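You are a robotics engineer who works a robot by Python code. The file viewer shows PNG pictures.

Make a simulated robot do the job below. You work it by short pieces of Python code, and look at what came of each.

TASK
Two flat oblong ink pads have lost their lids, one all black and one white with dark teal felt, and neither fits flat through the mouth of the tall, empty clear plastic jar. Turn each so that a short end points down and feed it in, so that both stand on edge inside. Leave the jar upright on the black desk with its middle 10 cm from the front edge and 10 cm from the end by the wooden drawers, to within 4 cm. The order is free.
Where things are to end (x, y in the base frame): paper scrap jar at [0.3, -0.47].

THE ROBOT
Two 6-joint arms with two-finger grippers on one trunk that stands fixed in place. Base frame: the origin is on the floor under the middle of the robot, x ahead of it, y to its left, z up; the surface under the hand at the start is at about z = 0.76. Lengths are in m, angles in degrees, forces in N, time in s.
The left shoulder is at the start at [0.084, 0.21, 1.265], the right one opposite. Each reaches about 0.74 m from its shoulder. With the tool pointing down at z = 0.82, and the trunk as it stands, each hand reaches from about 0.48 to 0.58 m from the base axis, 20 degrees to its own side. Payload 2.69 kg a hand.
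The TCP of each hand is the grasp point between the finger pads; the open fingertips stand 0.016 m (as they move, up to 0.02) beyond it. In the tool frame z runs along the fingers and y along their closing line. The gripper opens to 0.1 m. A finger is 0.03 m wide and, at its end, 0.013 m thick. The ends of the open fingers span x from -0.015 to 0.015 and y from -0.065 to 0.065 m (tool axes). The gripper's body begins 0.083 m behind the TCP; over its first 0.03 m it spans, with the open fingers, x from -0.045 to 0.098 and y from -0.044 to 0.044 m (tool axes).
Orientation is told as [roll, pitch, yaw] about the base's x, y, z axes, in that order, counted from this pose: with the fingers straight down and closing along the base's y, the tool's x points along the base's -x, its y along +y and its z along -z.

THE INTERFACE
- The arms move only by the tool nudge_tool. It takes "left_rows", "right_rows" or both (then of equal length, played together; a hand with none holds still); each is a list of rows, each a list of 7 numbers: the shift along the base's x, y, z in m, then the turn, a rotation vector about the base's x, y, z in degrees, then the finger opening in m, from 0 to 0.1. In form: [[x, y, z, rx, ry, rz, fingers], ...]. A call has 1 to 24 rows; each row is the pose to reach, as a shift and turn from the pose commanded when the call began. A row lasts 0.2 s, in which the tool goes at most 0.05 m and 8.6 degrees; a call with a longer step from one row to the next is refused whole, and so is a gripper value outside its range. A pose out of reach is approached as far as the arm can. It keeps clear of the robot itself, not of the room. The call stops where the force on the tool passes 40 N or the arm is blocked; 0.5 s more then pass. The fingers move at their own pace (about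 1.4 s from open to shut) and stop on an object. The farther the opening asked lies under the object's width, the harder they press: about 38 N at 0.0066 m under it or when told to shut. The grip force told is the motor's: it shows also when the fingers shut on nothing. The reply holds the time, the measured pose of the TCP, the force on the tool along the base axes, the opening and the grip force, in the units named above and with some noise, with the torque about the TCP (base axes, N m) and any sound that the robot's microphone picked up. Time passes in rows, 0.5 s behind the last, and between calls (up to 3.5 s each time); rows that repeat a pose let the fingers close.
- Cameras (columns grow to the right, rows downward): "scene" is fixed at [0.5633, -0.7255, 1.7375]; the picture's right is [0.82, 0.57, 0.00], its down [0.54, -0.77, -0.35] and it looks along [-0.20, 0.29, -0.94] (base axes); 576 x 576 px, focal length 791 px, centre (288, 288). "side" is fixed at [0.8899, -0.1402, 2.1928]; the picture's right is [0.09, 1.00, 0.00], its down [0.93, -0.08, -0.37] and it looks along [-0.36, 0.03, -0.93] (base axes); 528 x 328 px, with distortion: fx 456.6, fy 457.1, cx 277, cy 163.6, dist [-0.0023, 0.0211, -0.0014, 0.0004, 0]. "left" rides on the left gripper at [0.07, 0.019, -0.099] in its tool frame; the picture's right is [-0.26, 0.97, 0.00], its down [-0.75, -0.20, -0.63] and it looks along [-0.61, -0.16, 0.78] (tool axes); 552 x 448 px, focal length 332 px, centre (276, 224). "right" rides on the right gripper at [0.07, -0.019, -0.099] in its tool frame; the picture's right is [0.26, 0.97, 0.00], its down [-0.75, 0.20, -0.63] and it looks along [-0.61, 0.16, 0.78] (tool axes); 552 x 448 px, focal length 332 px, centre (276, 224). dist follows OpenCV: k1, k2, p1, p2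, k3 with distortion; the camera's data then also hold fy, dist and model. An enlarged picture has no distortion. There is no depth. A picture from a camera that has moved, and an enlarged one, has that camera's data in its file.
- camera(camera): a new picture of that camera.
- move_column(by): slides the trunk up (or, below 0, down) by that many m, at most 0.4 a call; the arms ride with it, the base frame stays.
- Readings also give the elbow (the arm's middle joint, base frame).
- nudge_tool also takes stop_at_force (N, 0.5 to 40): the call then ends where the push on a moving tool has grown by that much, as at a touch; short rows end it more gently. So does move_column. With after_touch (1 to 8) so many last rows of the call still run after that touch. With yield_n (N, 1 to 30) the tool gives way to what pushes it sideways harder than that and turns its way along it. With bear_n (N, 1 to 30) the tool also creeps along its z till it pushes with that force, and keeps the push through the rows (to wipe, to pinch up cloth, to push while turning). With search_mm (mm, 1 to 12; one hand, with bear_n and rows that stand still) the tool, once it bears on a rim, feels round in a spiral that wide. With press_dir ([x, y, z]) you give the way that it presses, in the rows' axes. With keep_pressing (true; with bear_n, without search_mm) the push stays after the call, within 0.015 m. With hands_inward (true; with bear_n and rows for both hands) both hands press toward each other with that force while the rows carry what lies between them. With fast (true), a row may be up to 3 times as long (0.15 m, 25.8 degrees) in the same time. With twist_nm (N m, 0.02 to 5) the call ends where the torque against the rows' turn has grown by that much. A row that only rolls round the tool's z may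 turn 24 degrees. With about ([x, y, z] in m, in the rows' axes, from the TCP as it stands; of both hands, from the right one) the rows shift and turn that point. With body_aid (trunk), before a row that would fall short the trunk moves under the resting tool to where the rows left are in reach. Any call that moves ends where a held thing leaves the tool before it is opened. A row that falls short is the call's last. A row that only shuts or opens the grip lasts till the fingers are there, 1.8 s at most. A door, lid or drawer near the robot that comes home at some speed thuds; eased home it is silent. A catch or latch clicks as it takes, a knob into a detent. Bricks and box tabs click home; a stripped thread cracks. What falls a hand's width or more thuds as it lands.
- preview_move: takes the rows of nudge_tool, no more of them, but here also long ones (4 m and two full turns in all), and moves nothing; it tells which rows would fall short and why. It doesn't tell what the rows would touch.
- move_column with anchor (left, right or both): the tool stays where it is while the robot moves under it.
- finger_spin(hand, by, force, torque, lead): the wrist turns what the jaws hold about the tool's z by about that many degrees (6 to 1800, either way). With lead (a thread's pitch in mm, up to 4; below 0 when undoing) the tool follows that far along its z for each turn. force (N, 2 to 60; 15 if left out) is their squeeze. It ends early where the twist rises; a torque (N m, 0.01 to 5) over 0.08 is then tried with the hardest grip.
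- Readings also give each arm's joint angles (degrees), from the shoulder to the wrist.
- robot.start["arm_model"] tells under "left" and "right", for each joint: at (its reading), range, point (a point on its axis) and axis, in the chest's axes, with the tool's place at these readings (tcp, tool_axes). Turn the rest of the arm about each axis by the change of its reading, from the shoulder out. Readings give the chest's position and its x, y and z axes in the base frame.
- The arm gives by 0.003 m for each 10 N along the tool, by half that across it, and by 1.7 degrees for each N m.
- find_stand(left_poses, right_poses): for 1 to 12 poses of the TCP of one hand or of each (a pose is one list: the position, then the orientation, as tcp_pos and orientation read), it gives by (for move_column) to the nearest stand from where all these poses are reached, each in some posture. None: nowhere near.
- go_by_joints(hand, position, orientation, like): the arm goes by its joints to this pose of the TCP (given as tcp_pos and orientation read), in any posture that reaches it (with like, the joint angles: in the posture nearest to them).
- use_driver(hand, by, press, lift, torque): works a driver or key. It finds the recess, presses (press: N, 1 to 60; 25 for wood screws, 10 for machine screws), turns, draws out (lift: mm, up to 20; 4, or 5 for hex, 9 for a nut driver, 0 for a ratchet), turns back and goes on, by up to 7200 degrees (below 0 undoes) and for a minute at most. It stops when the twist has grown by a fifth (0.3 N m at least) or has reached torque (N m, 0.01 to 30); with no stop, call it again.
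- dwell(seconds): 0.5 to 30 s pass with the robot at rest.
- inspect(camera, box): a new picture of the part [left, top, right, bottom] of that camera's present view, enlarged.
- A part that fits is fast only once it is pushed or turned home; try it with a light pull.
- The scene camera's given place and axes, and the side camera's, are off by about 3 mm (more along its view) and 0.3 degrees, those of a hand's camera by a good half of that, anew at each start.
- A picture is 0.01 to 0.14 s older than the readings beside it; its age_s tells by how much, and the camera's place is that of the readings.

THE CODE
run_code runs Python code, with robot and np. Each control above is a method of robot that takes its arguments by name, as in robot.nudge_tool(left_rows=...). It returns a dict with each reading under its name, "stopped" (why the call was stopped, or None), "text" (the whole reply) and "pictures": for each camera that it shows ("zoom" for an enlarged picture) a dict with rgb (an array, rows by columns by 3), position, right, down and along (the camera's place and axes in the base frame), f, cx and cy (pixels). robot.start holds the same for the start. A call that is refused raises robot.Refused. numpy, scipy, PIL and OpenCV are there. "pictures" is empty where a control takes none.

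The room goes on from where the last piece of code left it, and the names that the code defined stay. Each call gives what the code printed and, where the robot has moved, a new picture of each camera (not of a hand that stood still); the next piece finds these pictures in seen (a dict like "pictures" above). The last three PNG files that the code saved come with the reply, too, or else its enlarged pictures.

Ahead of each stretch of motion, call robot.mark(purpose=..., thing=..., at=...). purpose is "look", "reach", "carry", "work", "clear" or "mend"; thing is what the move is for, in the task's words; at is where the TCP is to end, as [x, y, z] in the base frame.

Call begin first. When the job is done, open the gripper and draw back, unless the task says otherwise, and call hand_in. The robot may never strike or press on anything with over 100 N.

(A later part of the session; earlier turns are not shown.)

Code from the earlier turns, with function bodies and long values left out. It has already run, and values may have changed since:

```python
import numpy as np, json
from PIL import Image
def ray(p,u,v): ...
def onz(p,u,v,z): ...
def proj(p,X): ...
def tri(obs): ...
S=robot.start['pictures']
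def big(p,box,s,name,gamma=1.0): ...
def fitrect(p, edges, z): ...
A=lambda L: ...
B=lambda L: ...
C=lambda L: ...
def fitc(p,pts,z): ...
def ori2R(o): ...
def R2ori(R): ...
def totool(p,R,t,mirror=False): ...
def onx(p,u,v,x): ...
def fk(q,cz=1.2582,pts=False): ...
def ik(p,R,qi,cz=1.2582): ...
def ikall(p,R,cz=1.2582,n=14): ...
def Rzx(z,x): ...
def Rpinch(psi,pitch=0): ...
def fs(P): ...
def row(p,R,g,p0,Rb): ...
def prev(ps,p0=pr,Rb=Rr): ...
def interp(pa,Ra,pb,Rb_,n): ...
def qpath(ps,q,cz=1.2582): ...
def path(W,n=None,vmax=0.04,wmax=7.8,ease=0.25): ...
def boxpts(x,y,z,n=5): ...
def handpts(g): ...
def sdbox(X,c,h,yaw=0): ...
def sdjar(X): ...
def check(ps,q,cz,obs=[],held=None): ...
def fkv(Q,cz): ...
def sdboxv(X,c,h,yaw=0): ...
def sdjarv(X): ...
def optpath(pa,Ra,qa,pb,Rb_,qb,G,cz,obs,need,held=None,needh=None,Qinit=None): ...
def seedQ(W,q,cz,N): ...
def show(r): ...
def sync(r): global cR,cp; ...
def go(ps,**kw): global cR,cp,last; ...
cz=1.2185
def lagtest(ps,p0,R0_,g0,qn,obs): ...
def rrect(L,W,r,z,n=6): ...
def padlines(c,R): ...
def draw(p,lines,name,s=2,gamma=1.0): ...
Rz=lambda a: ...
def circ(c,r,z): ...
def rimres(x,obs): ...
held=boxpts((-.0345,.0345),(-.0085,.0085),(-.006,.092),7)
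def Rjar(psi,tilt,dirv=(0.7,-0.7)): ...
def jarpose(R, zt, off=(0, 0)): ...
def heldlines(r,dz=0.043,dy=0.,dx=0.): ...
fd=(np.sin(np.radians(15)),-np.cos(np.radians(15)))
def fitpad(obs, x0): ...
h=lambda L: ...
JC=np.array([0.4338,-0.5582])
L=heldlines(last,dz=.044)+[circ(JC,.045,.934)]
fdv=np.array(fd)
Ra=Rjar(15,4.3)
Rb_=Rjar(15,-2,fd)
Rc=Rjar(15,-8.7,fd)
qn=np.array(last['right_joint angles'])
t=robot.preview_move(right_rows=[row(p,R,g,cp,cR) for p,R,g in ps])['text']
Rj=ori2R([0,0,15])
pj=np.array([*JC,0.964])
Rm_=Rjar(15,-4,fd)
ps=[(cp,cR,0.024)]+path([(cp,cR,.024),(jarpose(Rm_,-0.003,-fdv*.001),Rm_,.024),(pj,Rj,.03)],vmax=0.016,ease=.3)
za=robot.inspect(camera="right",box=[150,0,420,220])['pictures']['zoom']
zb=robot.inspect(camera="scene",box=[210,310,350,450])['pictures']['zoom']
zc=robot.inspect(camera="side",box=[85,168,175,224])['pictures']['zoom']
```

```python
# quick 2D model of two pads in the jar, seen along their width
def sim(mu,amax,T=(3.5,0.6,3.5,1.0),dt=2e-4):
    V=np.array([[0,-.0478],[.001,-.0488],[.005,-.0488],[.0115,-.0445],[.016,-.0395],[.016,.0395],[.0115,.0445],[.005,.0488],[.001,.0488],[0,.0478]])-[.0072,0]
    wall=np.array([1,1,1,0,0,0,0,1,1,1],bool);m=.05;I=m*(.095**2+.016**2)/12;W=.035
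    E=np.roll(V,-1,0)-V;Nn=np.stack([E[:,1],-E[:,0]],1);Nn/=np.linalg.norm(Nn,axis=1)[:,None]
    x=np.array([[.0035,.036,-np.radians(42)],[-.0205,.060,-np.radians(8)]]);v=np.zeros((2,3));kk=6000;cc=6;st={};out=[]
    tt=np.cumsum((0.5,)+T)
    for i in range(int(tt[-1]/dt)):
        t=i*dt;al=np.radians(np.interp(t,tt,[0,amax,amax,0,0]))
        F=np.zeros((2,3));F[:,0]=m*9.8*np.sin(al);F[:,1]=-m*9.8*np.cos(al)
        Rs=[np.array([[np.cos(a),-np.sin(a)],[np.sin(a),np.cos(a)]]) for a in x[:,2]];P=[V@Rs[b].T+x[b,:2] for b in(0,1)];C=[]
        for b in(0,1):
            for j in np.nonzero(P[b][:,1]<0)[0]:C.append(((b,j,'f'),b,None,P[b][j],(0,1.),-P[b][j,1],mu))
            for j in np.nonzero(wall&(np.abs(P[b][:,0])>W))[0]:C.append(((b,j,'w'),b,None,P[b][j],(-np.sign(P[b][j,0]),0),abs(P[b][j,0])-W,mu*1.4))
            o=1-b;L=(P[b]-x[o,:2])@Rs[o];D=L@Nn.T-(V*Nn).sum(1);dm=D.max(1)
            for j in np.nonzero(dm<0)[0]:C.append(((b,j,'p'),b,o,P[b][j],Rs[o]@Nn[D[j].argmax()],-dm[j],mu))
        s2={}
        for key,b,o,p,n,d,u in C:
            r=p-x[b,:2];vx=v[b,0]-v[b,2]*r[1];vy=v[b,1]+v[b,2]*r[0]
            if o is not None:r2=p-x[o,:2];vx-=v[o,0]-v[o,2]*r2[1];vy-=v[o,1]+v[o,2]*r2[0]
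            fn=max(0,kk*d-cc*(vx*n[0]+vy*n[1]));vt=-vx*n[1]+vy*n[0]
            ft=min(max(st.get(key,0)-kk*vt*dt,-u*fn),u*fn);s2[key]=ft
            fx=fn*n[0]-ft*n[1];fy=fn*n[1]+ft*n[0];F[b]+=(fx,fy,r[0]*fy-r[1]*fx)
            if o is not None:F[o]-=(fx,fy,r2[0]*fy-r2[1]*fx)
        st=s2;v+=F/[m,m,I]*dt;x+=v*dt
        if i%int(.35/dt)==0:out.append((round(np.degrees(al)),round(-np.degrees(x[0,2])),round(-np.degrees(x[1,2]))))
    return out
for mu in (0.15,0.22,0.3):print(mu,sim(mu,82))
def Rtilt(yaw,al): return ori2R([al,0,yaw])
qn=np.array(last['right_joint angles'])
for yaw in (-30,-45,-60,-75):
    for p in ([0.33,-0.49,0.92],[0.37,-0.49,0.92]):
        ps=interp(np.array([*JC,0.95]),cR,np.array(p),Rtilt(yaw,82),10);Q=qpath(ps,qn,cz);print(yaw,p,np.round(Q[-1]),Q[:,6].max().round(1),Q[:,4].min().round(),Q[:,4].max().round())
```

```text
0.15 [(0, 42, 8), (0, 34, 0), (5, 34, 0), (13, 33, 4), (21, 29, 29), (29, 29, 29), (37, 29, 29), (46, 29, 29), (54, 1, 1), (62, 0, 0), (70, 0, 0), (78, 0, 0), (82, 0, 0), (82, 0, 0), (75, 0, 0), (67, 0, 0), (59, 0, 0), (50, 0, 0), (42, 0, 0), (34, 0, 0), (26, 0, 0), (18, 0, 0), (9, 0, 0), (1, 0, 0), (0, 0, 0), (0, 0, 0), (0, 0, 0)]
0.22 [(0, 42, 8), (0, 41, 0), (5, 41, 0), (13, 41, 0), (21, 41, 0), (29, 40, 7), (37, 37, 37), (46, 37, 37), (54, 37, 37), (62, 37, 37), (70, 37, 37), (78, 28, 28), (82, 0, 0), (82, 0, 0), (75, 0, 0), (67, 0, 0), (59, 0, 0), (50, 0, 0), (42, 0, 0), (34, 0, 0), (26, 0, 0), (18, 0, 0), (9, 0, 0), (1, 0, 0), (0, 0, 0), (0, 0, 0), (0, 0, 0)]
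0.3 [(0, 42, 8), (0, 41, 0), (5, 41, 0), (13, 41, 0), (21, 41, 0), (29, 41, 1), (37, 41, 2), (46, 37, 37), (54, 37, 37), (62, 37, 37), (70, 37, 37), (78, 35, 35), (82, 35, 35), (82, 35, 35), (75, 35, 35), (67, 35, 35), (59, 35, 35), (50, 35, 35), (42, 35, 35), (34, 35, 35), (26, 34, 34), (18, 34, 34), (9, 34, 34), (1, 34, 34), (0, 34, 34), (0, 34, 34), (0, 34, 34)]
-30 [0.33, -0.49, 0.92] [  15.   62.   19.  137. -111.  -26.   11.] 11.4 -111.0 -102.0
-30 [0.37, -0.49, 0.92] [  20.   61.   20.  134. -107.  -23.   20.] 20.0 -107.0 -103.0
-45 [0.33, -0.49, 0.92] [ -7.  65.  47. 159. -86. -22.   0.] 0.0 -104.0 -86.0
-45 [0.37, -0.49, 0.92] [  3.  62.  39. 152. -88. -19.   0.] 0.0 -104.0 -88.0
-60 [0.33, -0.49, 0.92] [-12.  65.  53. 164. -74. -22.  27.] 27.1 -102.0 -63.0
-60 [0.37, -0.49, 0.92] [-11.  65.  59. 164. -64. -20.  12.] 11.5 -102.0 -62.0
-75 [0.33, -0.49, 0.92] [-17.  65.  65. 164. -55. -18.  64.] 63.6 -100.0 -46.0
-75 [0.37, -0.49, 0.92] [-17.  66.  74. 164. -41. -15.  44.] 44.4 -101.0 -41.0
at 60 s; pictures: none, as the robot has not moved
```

```python
res=[]
for yaw in (-40,-50,-60,-75,-90):
  for x in (0.32,0.37,0.42):
    for y in (-0.45,-0.49):
      for z in (0.85,0.89):
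        p=np.array([x,y,z]);ps=interp(np.array([*JC,0.95]),cR,p,Rtilt(yaw,82),5)+[(p,Rtilt(yaw,92))];Q=qpath(ps,qn,cz)
        if Q[:,6].max()<.5: print(yaw,p,np.round(Q[-2,:6]),np.round(Q[-1,:6]),'com',np.round(p+Rtilt(yaw,82)[:,2]*.115,3))
print('stamp',onz(S['scene'],365,488,.785),'gun tip',onz(S['scene'],197,452,.785),'lid',onz(S['scene'],510,515,.765))
```

```text
-40 [ 0.32 -0.45  0.89] [ -8.  60.  52. 154. -86. -24.] [   4.   55.   27.  153. -104.  -29.] com [ 0.393 -0.363  0.874]
-50 [ 0.37 -0.45  0.89] [ -9.  59.  59. 157. -69. -21.] [ -1.  54.  42. 160. -84. -27.] com [ 0.457 -0.377  0.874]
-60 [ 0.37 -0.45  0.85] [-11.  53.  59. 159. -61. -26.] [ -2.  49.  38. 163. -79. -34.] com [ 0.469 -0.393  0.834]
-60 [ 0.42 -0.45  0.89] [ -7.  57.  66. 156. -53. -18.] [ -1.  52.  50. 163. -67. -27.] com [ 0.519 -0.393  0.874]
-90 [ 0.42 -0.45  0.89] [-22.  46. 105. 104.   5.  31.] [-17.  29.  84.  11.  25. 109.] com [ 0.534 -0.45   0.874]
stamp [ 0.5772 -0.5873  0.785 ] gun tip [ 0.3901 -0.6666  0.785 ] lid [ 0.7354 -0.5123  0.765 ]
at 60 s; pictures: none, as the robot has not moved
```

```python
for yaw in (-60,-68,-76):
  for x in (0.42,0.46,0.50):
    for y in (-0.46,-0.49,-0.52):
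      for z in (0.89,0.93,0.97):
        p=np.array([x,y,z]);ps=interp(np.array([*JC,0.95]),cR,p,Rtilt(yaw,82),4)+[(p,Rtilt(yaw,90))];Q=qpath(ps,qn,cz)
        if Q[:,6].max()<.5: print(yaw,p,np.round(Q[-2,:6]),np.round(Q[-1,:6]),'com',np.round(p+Rtilt(yaw,82)[:,2]*.115,3))
```

```text
-60 [ 0.42 -0.46  0.89] [ -5.  57.  62. 156. -56. -18.] [ -0.  53.  49. 161. -67. -25.] com [ 0.519 -0.403  0.874]
-60 [ 0.42 -0.49  0.89] [  1.  58.  48. 155. -65. -19.] [ 11.  53.  26. 157. -81. -27.] com [ 0.519 -0.433  0.874]
-60 [ 0.42 -0.52  0.93] [  1.  63.  47. 157. -68. -15.] [ 11.  59.  28. 158. -82. -22.] com [ 0.519 -0.463  0.914]
-60 [ 0.46 -0.46  0.89] [  4.  54.  55. 149. -57. -14.] [ 10.  51.  38. 155. -70. -24.] com [ 0.559 -0.403  0.874]
-60 [ 0.46 -0.46  0.93] [ -1.  61.  67. 153. -50.  -9.] [  2.  57.  56. 160. -60. -19.] com [ 0.559 -0.403  0.914]
-60 [ 0.46 -0.49  0.93] [  4.  61.  55. 152. -59. -11.] [ 10.  57.  40. 157. -70. -19.] com [ 0.559 -0.433  0.914]
-60 [ 0.46 -0.49  0.97] [ -1.  67.  65. 157. -53.  -7.] [  3.  63.  55. 163. -62. -15.] com [ 0.559 -0.433  0.954]
-60 [ 0.46 -0.52  0.97] [  6.  66.  51. 154. -63.  -7.] [ 11.  62.  38. 158. -73. -15.] com [ 0.559 -0.463  0.954]
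-60 [ 0.5  -0.46  0.93] [  8.  57.  59. 144. -52.  -5.] [ 13.  53.  46. 152. -63. -16.] com [ 0.599 -0.403  0.914]
-60 [ 0.5  -0.46  0.97] [  4.  63.  70. 147. -46.   0.] [  7.  59.  60. 156. -54. -11.] com [ 0.599 -0.403  0.954]
-60 [ 0.5  -0.49  0.97] [ 10.  63.  57. 147. -56.  -2.] [ 14.  59.  45. 154. -65. -12.] com [ 0.599 -0.433  0.954]
-68 [ 0.42 -0.52  0.89] [ -1.  58.  47. 159. -60. -20.] [  9.  54.  25. 161. -77. -28.] com [ 0.526 -0.477  0.874]
-68 [ 0.46 -0.46  0.89] [ -3.  55.  67. 154. -42. -15.] [  1.  51.  54. 162. -54. -26.] com [ 0.566 -0.417  0.874]
-68 [ 0.46 -0.49  0.89] [  2.  56.  55. 154. -51. -16.] [  8.  52.  38. 160. -64. -26.] com [ 0.566 -0.447  0.874]
-68 [ 0.46 -0.52  0.93] [  2.  62.  54. 156. -53. -12.] [  7.  58.  40. 162. -64. -21.] com [ 0.566 -0.477  0.914]
-68 [ 0.5  -0.46  0.89] [  6.  52.  59. 146. -44. -11.] [ 11.  49.  43. 156. -57. -24.] com [ 0.606 -0.417  0.874]
-68 [ 0.5  -0.46  0.93] [  2.  57.  72. 146. -37.  -3.] [  5.  54.  60. 158. -47. -18.] com [ 0.606 -0.417  0.914]
-68 [ 0.5  -0.46  0.97] [ -1.  64.  80. 148. -31.   3.] [  1.  60.  71. 162. -39. -14.] com [ 0.606 -0.417  0.954]
-68 [ 0.5  -0.49  0.93] [  6.  58.  60. 148. -45.  -7.] [ 10.  55.  47. 157. -56. -19.] com [ 0.606 -0.447  0.914]
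-68 [ 0.5  -0.49  0.97] [  2.  64.  70. 150. -39.  -1.] [  5.  60.  60. 161. -48. -14.] com [ 0.606 -0.447  0.954]
-68 [ 0.5  -0.52  0.97] [  7.  64.  58. 150. -48.  -3.] [ 11.  60.  46. 158. -58. -14.] com [ 0.606 -0.477  0.954]
-76 [ 0.5  -0.46  0.89] [  0.  51.  71. 147. -29. -10.] [  4.  48.  57. 163. -42. -28.] com [ 0.61  -0.432  0.874]
-76 [ 0.5  -0.49  0.89] [  4.  53.  59. 150. -37. -13.] [ 10.  49.  43. 162. -51. -27.] com [ 0.61  -0.462  0.874]
-76 [ 0.5  -0.52  0.93] [  4.  59.  60. 152. -38.  -8.] [  9.  55.  46. 162. -50. -21.] com [ 0.61  -0.492  0.914]
at 60 s; pictures: none, as the robot has not moved
```

```python
JC=np.array([0.4337,-0.5577]);gj=np.array([0.4342,-0.5572,0.930])
robot.mark(purpose="reach",thing="clear plastic jar",at=gj.tolist())
ps=[(cp,cR,0.1)]+path([(cp,cR,.1),(gj,Rj,.1)],vmax=0.011,ease=.3)
r=go(ps)
H8=robot.camera(camera="right")['pictures']['right']
Rm=ori2R(last['right_orientation']);pm=np.array(last['right_tcp_pos'])
draw(H8,[circ(JC,.045,.934)],'a.png',gamma=.7)
zc=robot.inspect(camera="side",box=[80,160,170,216])['pictures']['zoom'];draw(zc,[],'c.png',gamma=.8)
```

```text
stopped None clock 62.2
{'right_tcp_pos': [0.4334, -0.5585, 0.9284], 'right_orientation': [-0.4, 0.0, 15.1], 'right_wrist_force': [-0.1, 0.9, 0.2], 'right_wrist_torque': [0.01, -0.01, 0.02], 'right_gripper_width': 0.0995, 'right_gripper_force': 0.0, 'right_joint angles': [30.9, 54.2, 0.0, 63.8, 48.2, -103.0, -27.4], 'right_elbow': [0.221, -0.4335, 1.0968], 'chest position': [0.0009, -0.0003, 1.2182]}
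["right joints allow a turn about the tool's z of: [200.0, -140.0]"]
cmd [ 0.4342 -0.5572  0.93  ] [ 0.  0. 15.]
at 62 s; pictures: scene, right, side, a.png, c.png
```

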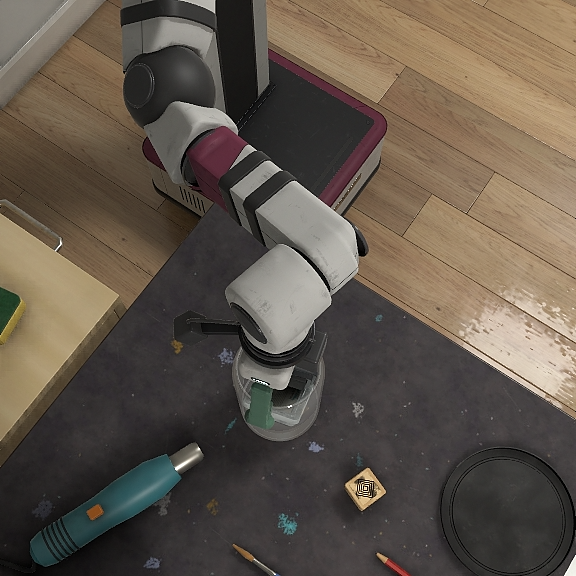

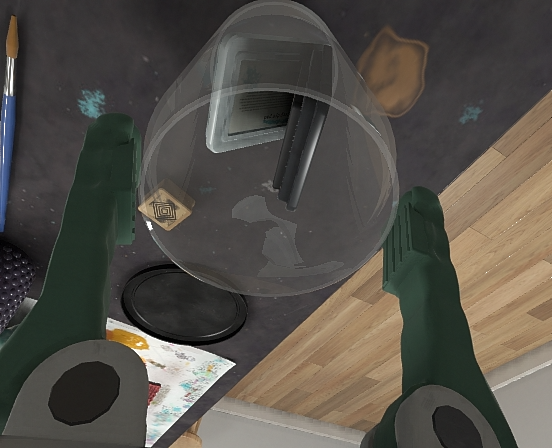

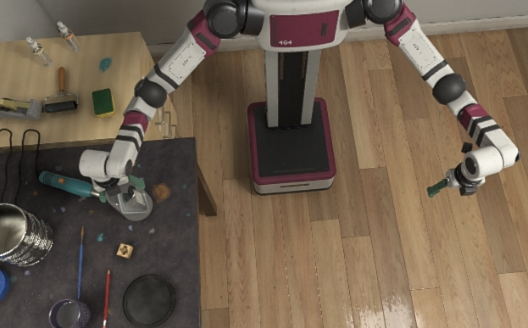

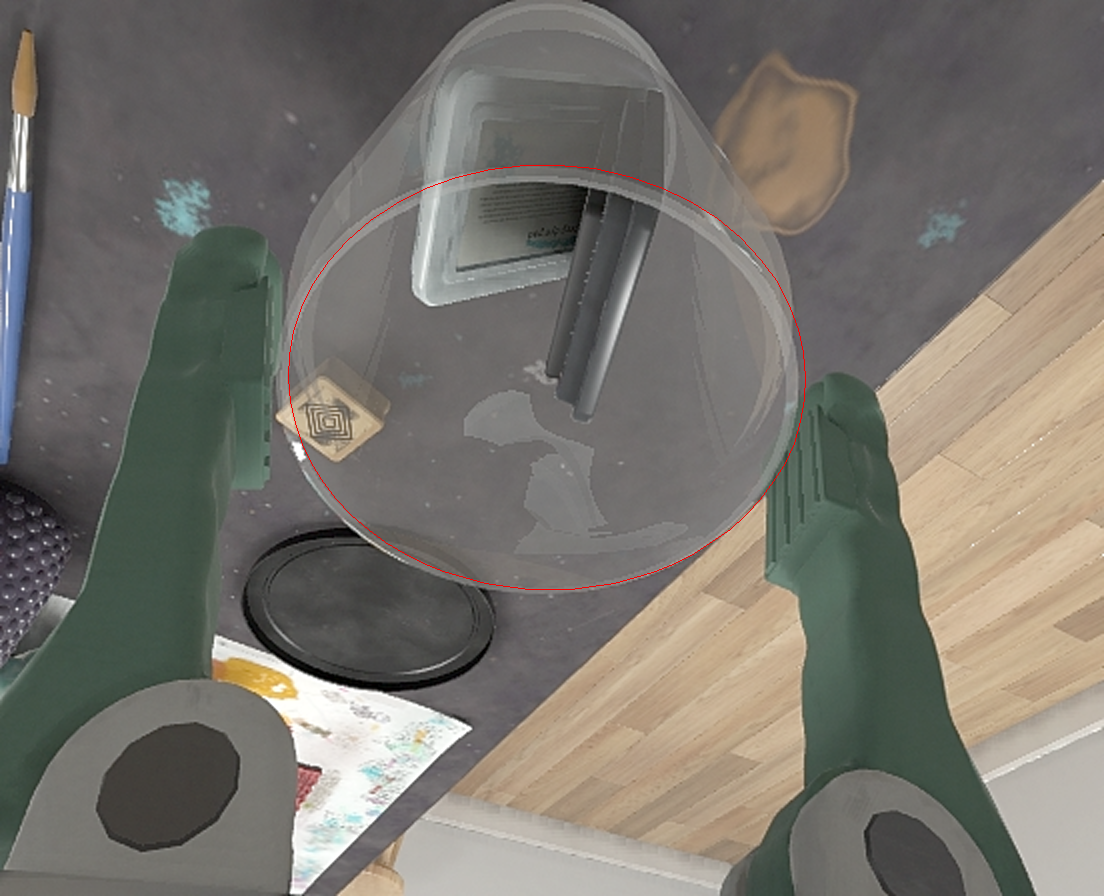

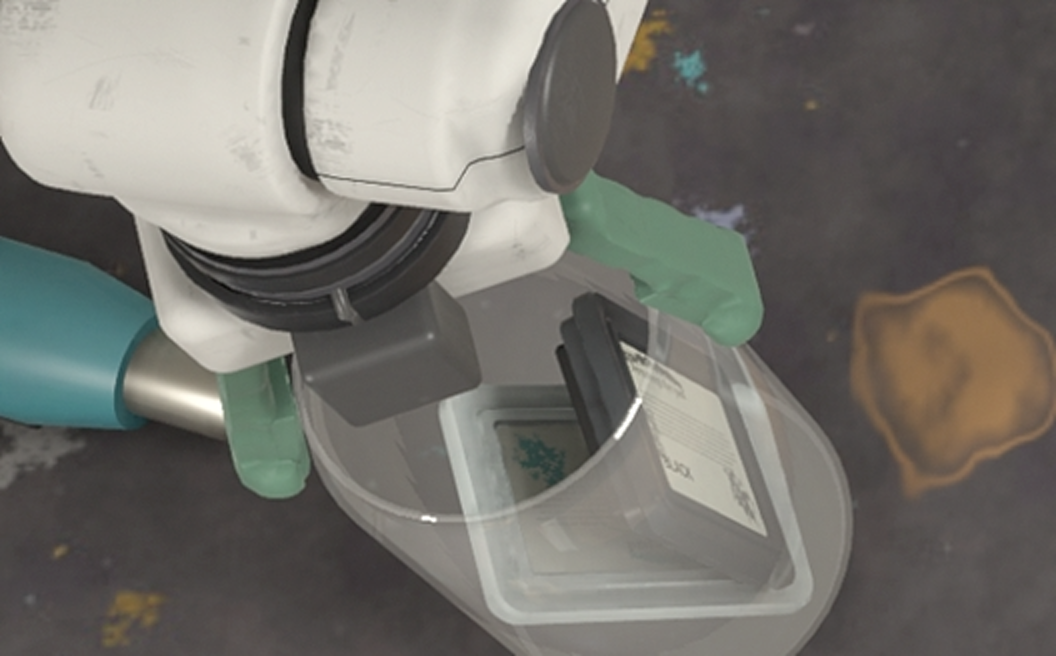

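```python
r=go([(cp,cR,0.085)])
H9=robot.camera(camera="right")['pictures']['right']
draw(H9,[circ(JC,.045,.934)],'a.png',gamma=.7)
zc=robot.inspect(camera="side",box=[80,160,170,216])['pictures']['zoom'];draw(zc,[],'c.png',gamma=.8)
```

```text
stopped None clock 63.2
{'right_tcp_pos': [0.4336, -0.5588, 0.9284], 'right_orientation': [-0.5, 0.0, 15.1], 'right_wrist_force': [0.3, -0.3, 0.9], 'right_mean force': [0.1, -0.14, 0.24], 'right_wrist_torque': [-0.01, -0.03, 0.04], 'right_gripper_width': 0.0954, 'right_gripper_force': 36.6, 'right_joint angles': [30.9, 54.1, 0.0, 63.8, 48.1, -103.0, -27.5], 'right_elbow': [0.221, -0.4335, 1.0968], 'chest position': [0.0009, -0.0003, 1.2182]}
["right joints allow a turn about the tool's z of: [200.0, -140.0]"]
cmd [ 0.4342 -0.5572  0.93  ] [ 0.  0. 15.]
at 63 s; pictures: scene, right, side, a.png, c.png
```

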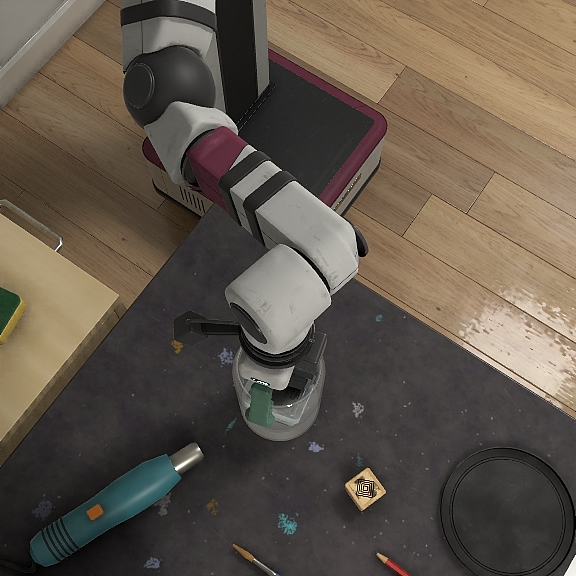

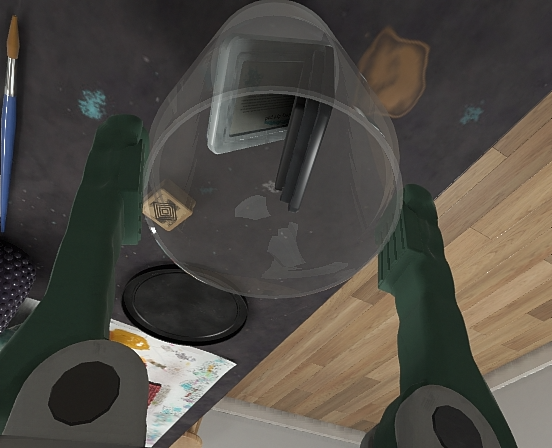

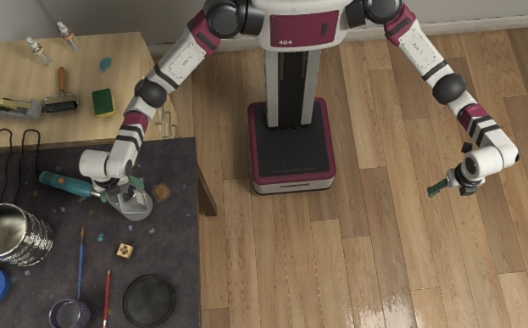

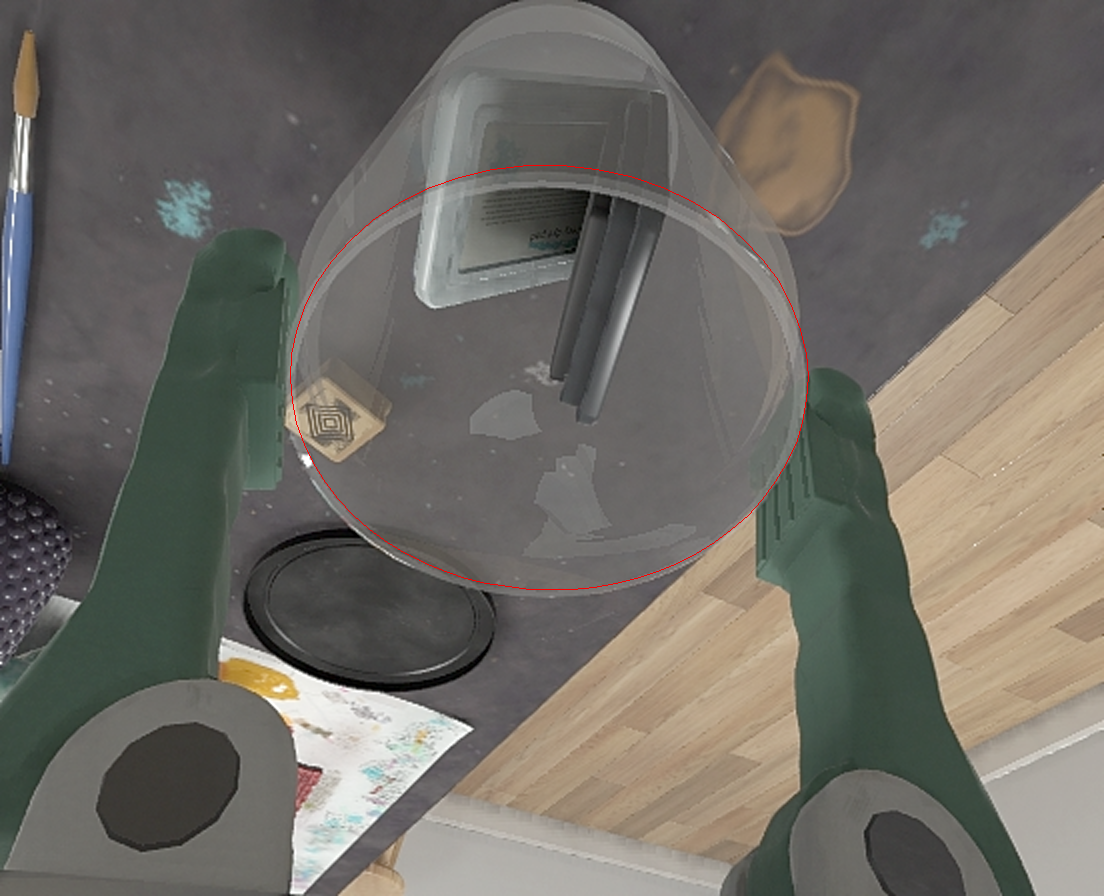

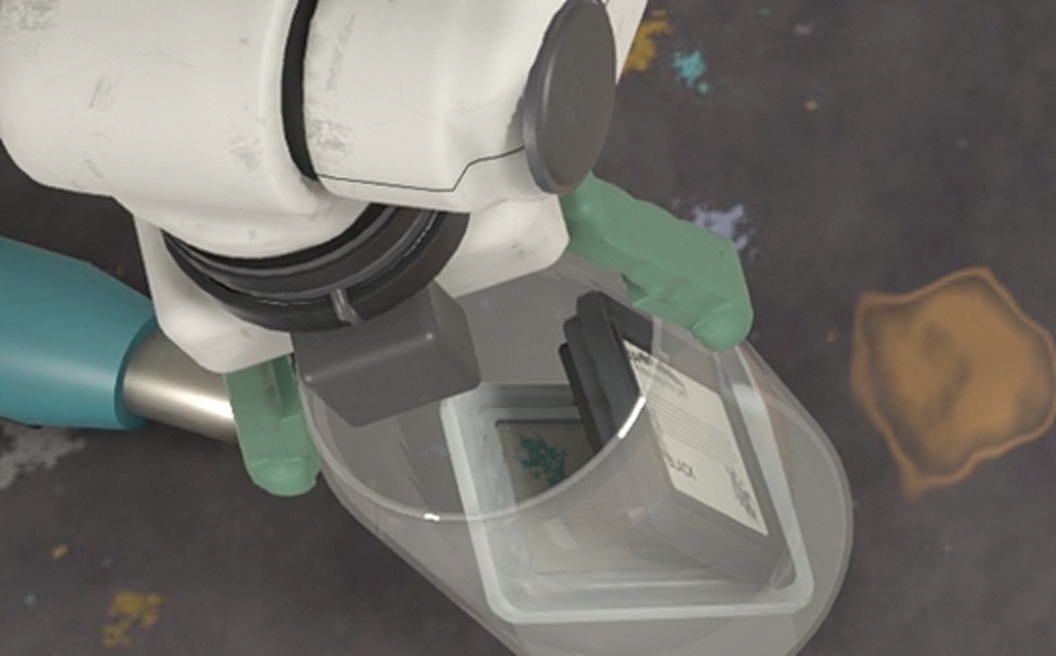

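```python
a_=np.linspace(0,2*np.pi,24,endpoint=False)
jarpts=np.vstack([np.stack([.0505*np.cos(a_),.0505*np.sin(a_),0*a_+z],1) for z in (.02,.06,.1,.14,.169)])
pT=np.array([0.44,-0.505,0.915])
robot.mark(purpose="mend",thing="white ink pad leaning in the clear plastic jar",at=pT.tolist())
W=[(cp,cR,.085),(cp+[0,0,.012],Rtilt(12,0),.085),([0.435,-0.54,0.949],Rtilt(-30,7),.085)]
ps=path(W,vmax=0.012,wmax=6,ease=.25)
Q=qpath([(p,R) for p,R,g in ps],np.array(last['right_joint angles']),cz)
for (p,R,g),qq in zip(ps,Q):print(p,np.round(qq),round((jarpts@R.T+p)[:,2].min(),3))
r=go(ps)
H10=robot.camera(camera="right")['pictures']['right']
Image.fromarray(np.hstack([H9['rgb'],H10['rgb']])).save('a.png')
```

```text
[ 0.4342 -0.5572  0.9326] [  32.   54.   63.   48. -104.  -27.    0.] 0.764
[ 0.4342 -0.5572  0.9401] [  32.   55.   64.   49. -105.  -25.    0.] 0.771
[ 0.4342 -0.5571  0.9433] [  32.   55.   64.   50. -105.  -21.    0.] 0.774
[ 0.4342 -0.5563  0.9451] [  32.   56.   64.   51. -105.  -15.    0.] 0.775
[ 0.4343 -0.5548  0.9465] [  32.   56.   64.   53. -105.   -9.    0.] 0.775
[ 0.4344 -0.5527  0.9475] [  32.   57.   64.   54. -105.   -3.    0.] 0.776
[ 0.4345 -0.5499  0.9483] [  31.   57.   65.   56. -105.    4.    0.] 0.776
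[ 0.4347 -0.5466  0.9487] [  30.   58.   67.   58. -104.   11.    0.] 0.776
[ 0.4349 -0.5431  0.949 ] [  29.   58.   68.   59. -104.   17.    0.] 0.775
[ 0.435  -0.5408  0.949 ] [  29.   59.   69.   60. -104.   21.    0.] 0.775
[ 0.435 -0.54   0.949] [  29.   59.   69.   61. -104.   22.    0.] 0.775
stopped None clock 65.7
{'right_tcp_pos': [0.435, -0.538, 0.9485], 'right_orientation': [6.6, -0.1, -30.0], 'right_wrist_force': [-0.6, -0.7, -1.7], 'right_wrist_torque': [-0.03, 0.03, -0.05], 'right_gripper_width': 0.0954, 'right_gripper_force': 35.7, 'right_joint angles': [27.9, 58.8, 0.0, 70.6, 60.7, -103.5, 22.8], 'right_elbow': [0.2026, -0.4452, 1.1079], 'chest position': [0.0006, 0.0006, 1.218]}
["right joints allow a turn about the tool's z of: [150.0, -190.0]"]
cmd [ 0.435 -0.54   0.949] [  7.   0. -30.]
at 66 s; pictures: scene, right, side, a.png
```

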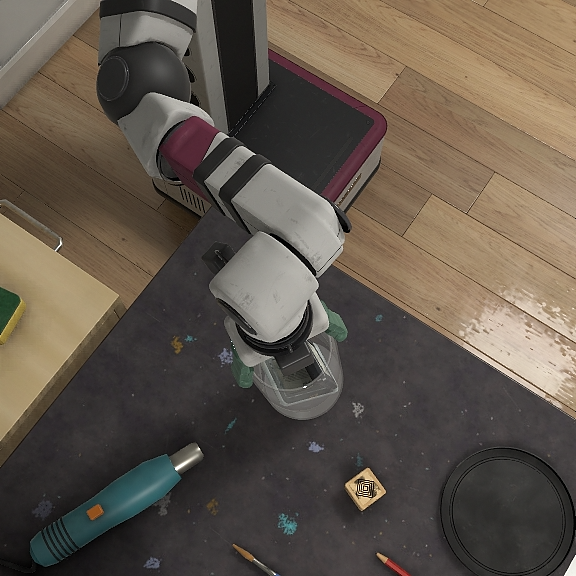

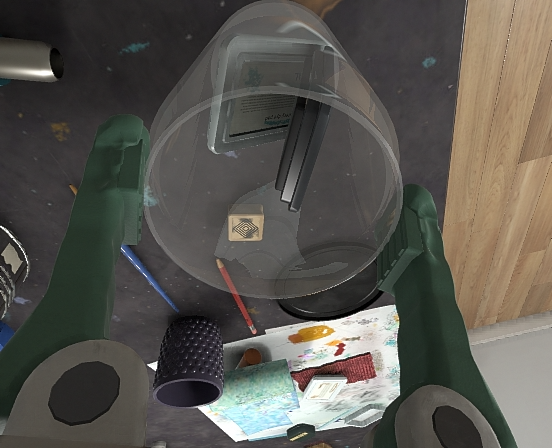

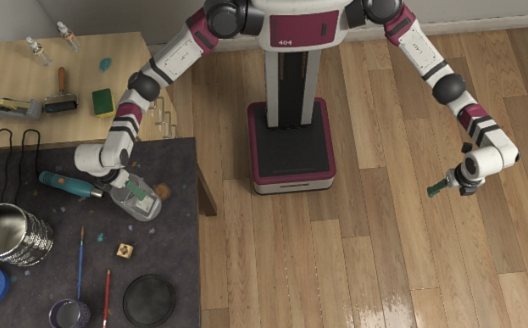

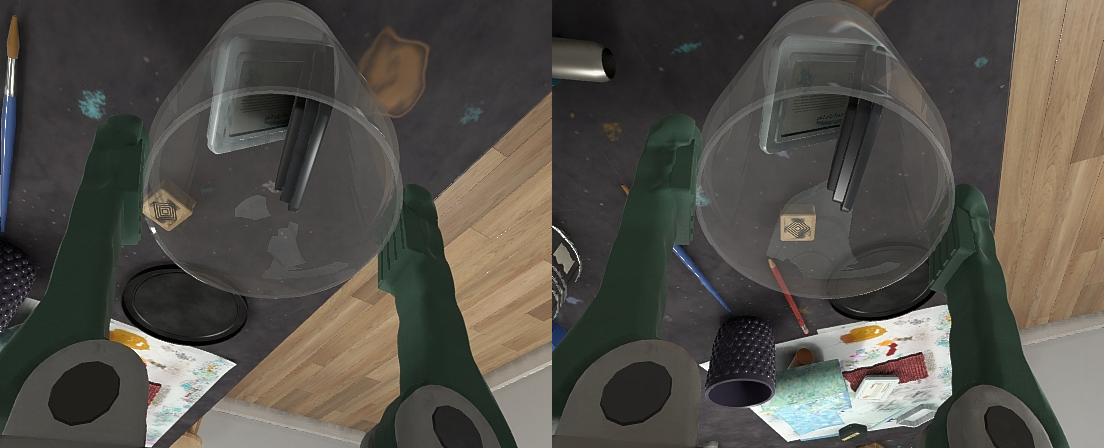

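```python
W=[(cp,cR,.085),([0.437,-0.52,0.945],Rtilt(-52,38),.085),(pT,Rtilt(-65,80),.085)]
ps=path(W,vmax=0.012,wmax=6,ease=.22)
Q=qpath([(p,R) for p,R,g in ps],np.array(last['right_joint angles']),cz)
for (p,R,g),qq in zip(ps,Q):print(p,np.round(R2ori(R)),np.round(qq),round((jarpts@R.T+p)[:,2].min(),3))
t=robot.preview_move(right_rows=[row(p,R,g,cp,cR) for p,R,g in ps])['text'];print(t)
if t.startswith('every'):
    r=go(ps)
    zb=robot.inspect(camera="scene",box=[260,270,480,450])['pictures']['zoom']
```

```text
[ 0.435  -0.5395  0.949 ] [  8.  -0. -30.] [  28.   59.   70.   62. -103.   23.    0.] 0.775
[ 0.4351 -0.5382  0.949 ] [  9.  -0. -32.] [  27.   60.   70.   64. -101.   24.    0.] 0.774
[ 0.4353 -0.536   0.9488] [ 12.  -1. -34.] [ 25.  62.  72.  69. -99.  27.   0.] 0.773
[ 0.4356 -0.533   0.9485] [ 17.  -1. -37.] [ 22.  64.  73.  75. -94.  30.   0.] 0.772
[ 0.4359 -0.5298  0.948 ] [ 21.  -1. -40.] [ 19.  66.  75.  81. -89.  33.   0.] 0.772
[ 0.4362 -0.5267  0.9473] [ 26.  -1. -44.] [ 15.  68.  76.  87. -83.  35.   0.] 0.773
[ 0.4365 -0.5239  0.9465] [ 31.  -1. -47.] [ 11.  70.  77.  93. -76.  36.   0.] 0.776
[ 0.4368 -0.5212  0.9455] [ 36.  -0. -50.] [  8.  72.  78.  98. -70.  37.   0.] 0.779
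[ 0.4372 -0.5188  0.9443] [ 41.  -0. -53.] [  4.  73.  79. 104. -64.  36.   0.] 0.783
[ 0.4375 -0.5164  0.9422] [ 46.  -1. -55.] [  1.  73.  79. 111. -57.  31.   0.] 0.789
[ 0.4379 -0.5142  0.9393] [ 52.  -1. -56.] [ -2.  73.  78. 119. -52.  26.   0.] 0.795
[ 0.4383 -0.5121  0.9355] [ 58.  -1. -58.] [ -3.  72.  76. 126. -49.  19.   0.] 0.802
[ 0.4387 -0.5101  0.9311] [ 63.  -1. -60.] [ -4.  70.  73. 134. -48.  11.   0.] 0.81
[ 0.4391 -0.5082  0.9262] [ 69.  -1. -62.] [ -4.  68.  69. 142. -48.   3.   0.] 0.818
[ 0.4395 -0.5067  0.9214] [ 74.  -1. -63.] [ -4.  65.  65. 149. -49.  -4.   0.] 0.825
[ 0.4398 -0.5057  0.9179] [ 77.  -0. -64.] [ -3.  63.  61. 153. -51.  -9.   0.] 0.831
[ 0.4399 -0.5052  0.9157] [ 79.  -0. -65.] [ -2.  62.  59. 155. -53. -12.   0.] 0.835
[ 0.44  -0.505  0.915] [ 80.   0. -65.] [ -2.  62.  58. 156. -53. -13.   0.] 0.836
every row is in reach
stopped None clock 70.4
{'right_tcp_pos': [0.4377, -0.5056, 0.9136], 'right_orientation': [79.3, -0.1, -64.9], 'right_wrist_force': [0.2, -0.8, -1.9], 'right_wrist_torque': [-0.08, 0.16, 0.0], 'right_gripper_width': 0.0954, 'right_gripper_force': 35.5, 'right_joint angles': [-2.4, 61.9, 0.0, 58.7, 155.4, -53.0, -12.4], 'right_elbow': [0.0924, -0.4665, 1.0823], 'chest position': [0.0007, 0.0006, 1.218]}
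["right joints allow a turn about the tool's z of: [180.0, -160.0]"]
cmd [ 0.44  -0.505  0.915] [ 80.   0. -65.]
at 70 s; pictures: scene, right, side, 226_zoom.png
```

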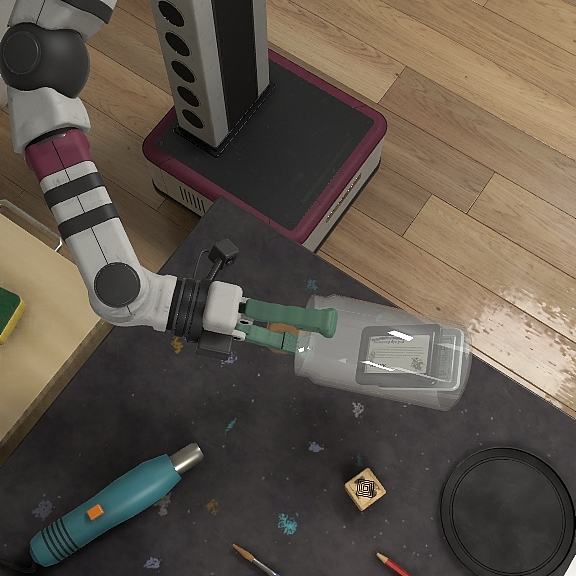

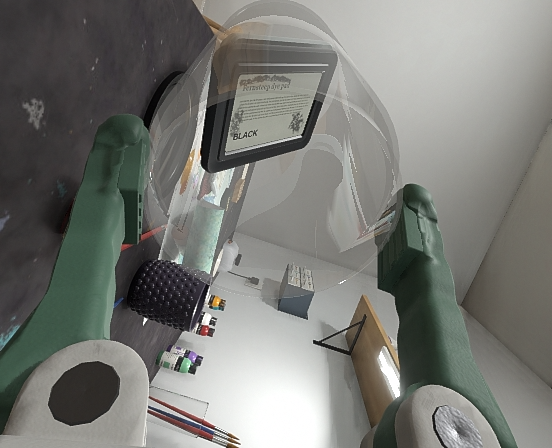

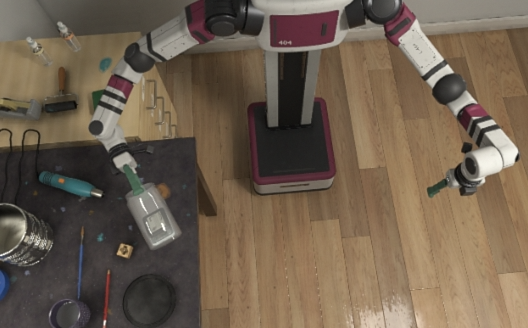

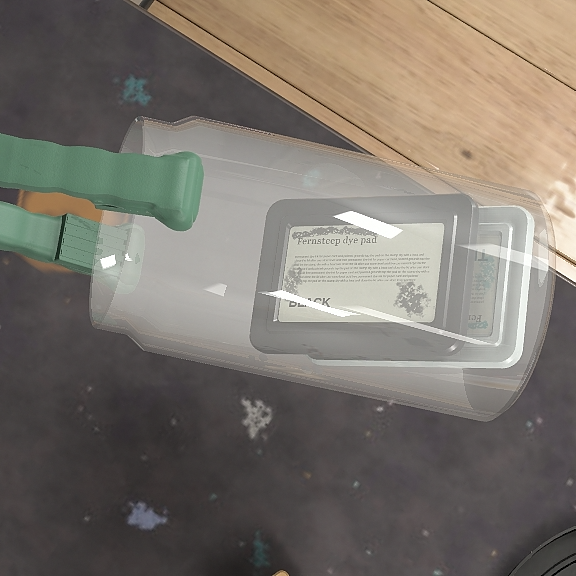

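```python
qn=np.array(last['right_joint angles'])
for al in (92,100,106):
  for yaw in (-50,-58,-65):
    for p in ([0.44,-0.49,0.915],[0.45,-0.47,0.915],[0.47,-0.47,0.93],[0.47,-0.45,0.92],[0.46,-0.48,0.95],[0.49,-0.46,0.96]):
        q,e=ik(np.array(p),Rtilt(yaw,al),qn,cz)
        if e<3:print(al,yaw,p,np.round(q),round(e,1))
za=robot.inspect(camera="right",box=[150,0,420,220])['pictures']['zoom']
zc=robot.inspect(camera="side",box=[90,170,220,255])['pictures']['zoom']
```

```text
92 -50 [0.47, -0.45, 0.92] [ 25.  52.   0.  18. 146. -89. -23.] 1.3
92 -50 [0.46, -0.48, 0.95] [ 25.  57.   0.  18. 147. -92. -20.] 2.0
92 -50 [0.49, -0.46, 0.96] [ 22.  56.   0.  32. 148. -82. -15.] 0.0
92 -58 [0.44, -0.49, 0.915] [ 16.  54.   0.  22. 155. -85. -24.] 0.0
92 -58 [0.45, -0.47, 0.915] [  9.  54.   0.  40. 158. -73. -22.] 0.0
92 -58 [0.47, -0.47, 0.93] [ 11.  55.   0.  41. 156. -71. -20.] 0.0
92 -58 [0.47, -0.45, 0.92] [  8.  53.   0.  48. 157. -66. -20.] 0.0
92 -58 [0.46, -0.48, 0.95] [  7.  58.   0.  47. 160. -69. -18.] 0.0
92 -58 [0.49, -0.46, 0.96] [  9.  57.   0.  53. 157. -62. -14.] 0.0
92 -65 [0.44, -0.49, 0.915] [  4.  55.   0.  44. 164. -67. -24.] 2.6
92 -65 [0.45, -0.47, 0.915] [  1.  55.   0.  52. 164. -60. -24.] 2.8
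92 -65 [0.47, -0.47, 0.93] [  3.  55.   0.  55. 163. -56. -22.] 0.0
92 -65 [0.47, -0.45, 0.92] [  1.  53.   0.  59. 163. -53. -23.] 0.0
92 -65 [0.49, -0.46, 0.96] [  2.  58.   0.  64. 163. -48. -17.] 0.0
100 -58 [0.47, -0.45, 0.92] [ 18.  49.   0.  26. 159. -83. -28.] 0.0
100 -58 [0.46, -0.48, 0.95] [ 15.  54.   0.  28. 162. -83. -24.] 0.0
100 -58 [0.49, -0.46, 0.96] [ 15.  53.   0.  38. 161. -74. -22.] 0.0
100 -65 [0.44, -0.49, 0.915] [ 17.  51.   0.  16. 164. -87. -31.] 0.9
106 -58 [0.49, -0.46, 0.96] [ 26.  50.   0.  15. 161. -89. -27.] 1.6
106 -65 [0.47, -0.47, 0.93] [ 25.  48.   0.   7. 164. -91. -34.] 1.6
106 -65 [0.47, -0.45, 0.92] [ 27.  46.   0.   2. 163. -94. -37.] 1.1
at 70 s; pictures: 228_zoom.png, 229_zoom.png
```

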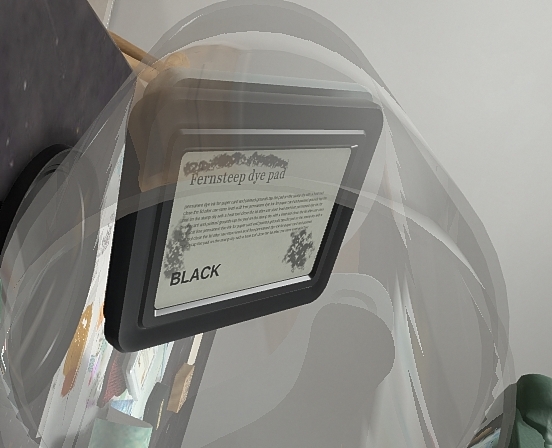

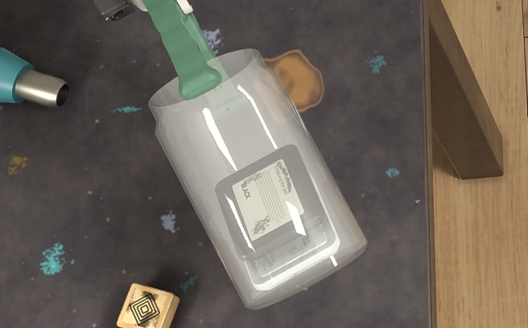

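```python
import inspect as _i, types
def sim2(mu,tt,aa,x0,dt=2e-4):
    V=np.array([[0,-.0478],[.001,-.0488],[.005,-.0488],[.0115,-.0445],[.016,-.0395],[.016,.0395],[.0115,.0445],[.005,.0488],[.001,.0488],[0,.0478]])-[.0072,0]
    wall=np.array([1,1,1,0,0,0,0,1,1,1],bool);m=.05;I=m*(.095**2+.016**2)/12;W=.035
    E=np.roll(V,-1,0)-V;Nn=np.stack([E[:,1],-E[:,0]],1);Nn/=np.linalg.norm(Nn,axis=1)[:,None]
    x=np.array(x0,float);v=np.zeros((2,3));kk=6000;cc=6;st={};out=[]
    for i in range(int(tt[-1]/dt)):
        t=i*dt;al=np.radians(np.interp(t,tt,aa))
        F=np.zeros((2,3));F[:,0]=m*9.8*np.sin(al);F[:,1]=-m*9.8*np.cos(al)
        Rs=[np.array([[np.cos(a),-np.sin(a)],[np.sin(a),np.cos(a)]]) for a in x[:,2]];P=[V@Rs[b].T+x[b,:2] for b in(0,1)];C=[]
        for b in(0,1):
            for j in np.nonzero(P[b][:,1]<0)[0]:C.append(((b,j,'f'),b,None,P[b][j],(0,1.),-P[b][j,1],mu))
            for j in np.nonzero(wall&(np.abs(P[b][:,0])>W))[0]:C.append(((b,j,'w'),b,None,P[b][j],(-np.sign(P[b][j,0]),0),abs(P[b][j,0])-W,mu*1.4))
            o=1-b;L=(P[b]-x[o,:2])@Rs[o];D=L@Nn.T-(V*Nn).sum(1);dm=D.max(1)
            for j in np.nonzero(dm<0)[0]:C.append(((b,j,'p'),b,o,P[b][j],Rs[o]@Nn[D[j].argmax()],-dm[j],mu))
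        s2={}
        for key,b,o,p,n,d,u in C:
            r=p-x[b,:2];vx=v[b,0]-v[b,2]*r[1];vy=v[b,1]+v[b,2]*r[0]
            if o is not None:r2=p-x[o,:2];vx-=v[o,0]-v[o,2]*r2[1];vy-=v[o,1]+v[o,2]*r2[0]
            fn=max(0,kk*d-cc*(vx*n[0]+vy*n[1]));vt=-vx*n[1]+vy*n[0]
            ft=min(max(st.get(key,0)-kk*vt*dt,-u*fn),u*fn);s2[key]=ft
            fx=fn*n[0]-ft*n[1];fy=fn*n[1]+ft*n[0];F[b]+=(fx,fy,r[0]*fy-r[1]*fx)
            if o is not None:F[o]-=(fx,fy,r2[0]*fy-r2[1]*fx)
        st=s2;v+=F/[m,m,I]*dt;x+=v*dt
        if i%int(.33/dt)==0:out.append((round(np.degrees(al)),round(-np.degrees(x[0,2])),round(-np.degrees(x[1,2])),round(x[1,1]*1000)))
    return out
x0=[[.0035,.0365,-np.radians(41)],[.0035,.0612,-np.radians(41)]]
for mu in (0.22,0.3,0.38):print(mu,sim2(mu,[0,.5,2.5,3,5.5,6],[79,79,100,100,0,0],x0))
for al,yaw,p in [(96,-60,[0.455,-0.485,0.94]),(98,-59,[0.46,-0.48,0.945]),(100,-58,[0.465,-0.475,0.95]),(100,-60,[0.46,-0.48,0.93]),(103,-58,[0.48,-0.465,0.955])]:
    q,e=ik(np.array(p),Rtilt(yaw,al),qn,cz)
    print(al,yaw,p,np.round(q),round(e,1),robot.preview_move(right_rows=[row(pp_,R,.085,cp,cR) for pp_,R in interp(cp,cR,np.array(p),Rtilt(yaw,al),6)])['text'])
```

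```text
0.22 [(79, 41, 41, 61), (79, 1, 3, 97), (81, 0, 0, 92), (84, 0, 0, 92), (88, 0, 0, 92), (91, 0, 0, 92), (95, 0, 0, 92), (98, 0, 0, 92), (100, 0, 0, 92), (100, 0, 0, 92), (88, 0, 0, 92), (75, 0, 0, 92), (62, 0, 0, 50), (48, 0, 0, 49), (35, 0, 0, 49), (22, 0, 0, 49), (9, 0, 0, 49), (0, 0, 0, 49), (0, 0, 0, 49)]
0.3 [(79, 41, 41, 61), (79, 40, 40, 62), (81, 40, 40, 62), (84, 40, 40, 62), (88, 38, 38, 63), (91, 8, 15, 110), (95, 0, 12, 123), (98, 0, 12, 123), (100, 0, 12, 123), (100, 0, 12, 123), (88, 0, 12, 123), (75, 0, 12, 123), (62, 0, 12, 123), (48, 0, 10, 81), (35, 0, 0, 49), (22, 0, 0, 49), (9, 0, 0, 49), (0, 0, 0, 49), (0, 0, 0, 49)]
0.38 [(79, 41, 41, 61), (79, 41, 41, 61), (81, 41, 41, 61), (84, 41, 41, 61), (88, 41, 41, 61), (91, 41, 41, 61), (95, 41, 41, 61), (98, 39, 39, 62), (100, 0, 12, 123), (100, 0, 0, 151), (88, 0, 0, 151), (75, 0, 0, 151), (62, 0, 0, 151), (48, 0, 0, 146), (35, 0, 0, 146), (22, 0, 0, 146), (9, 0, 0, 146), (0, 0, 0, 146), (0, 0, 0, 146)]
96 -60 [0.455, -0.485, 0.94] [ 10.  56.   0.  37. 163. -75. -23.] 0.0 every row is in reach
98 -59 [0.46, -0.48, 0.945] [ 12.  55.   0.  34. 163. -78. -23.] 0.0 every row is in reach
100 -58 [0.465, -0.475, 0.95] [ 15.  54.   0.  31. 162. -81. -23.] 0.0 every row is in reach
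100 -60 [0.46, -0.48, 0.93] [ 21.  52.   0.  16. 159. -88. -28.] 1.9 every row is in reach
103 -58 [0.48, -0.465, 0.955] [ 19.  52.   0.  26. 162. -83. -25.] 0.0 every row is in reach
at 70 s; pictures: scene, side
```

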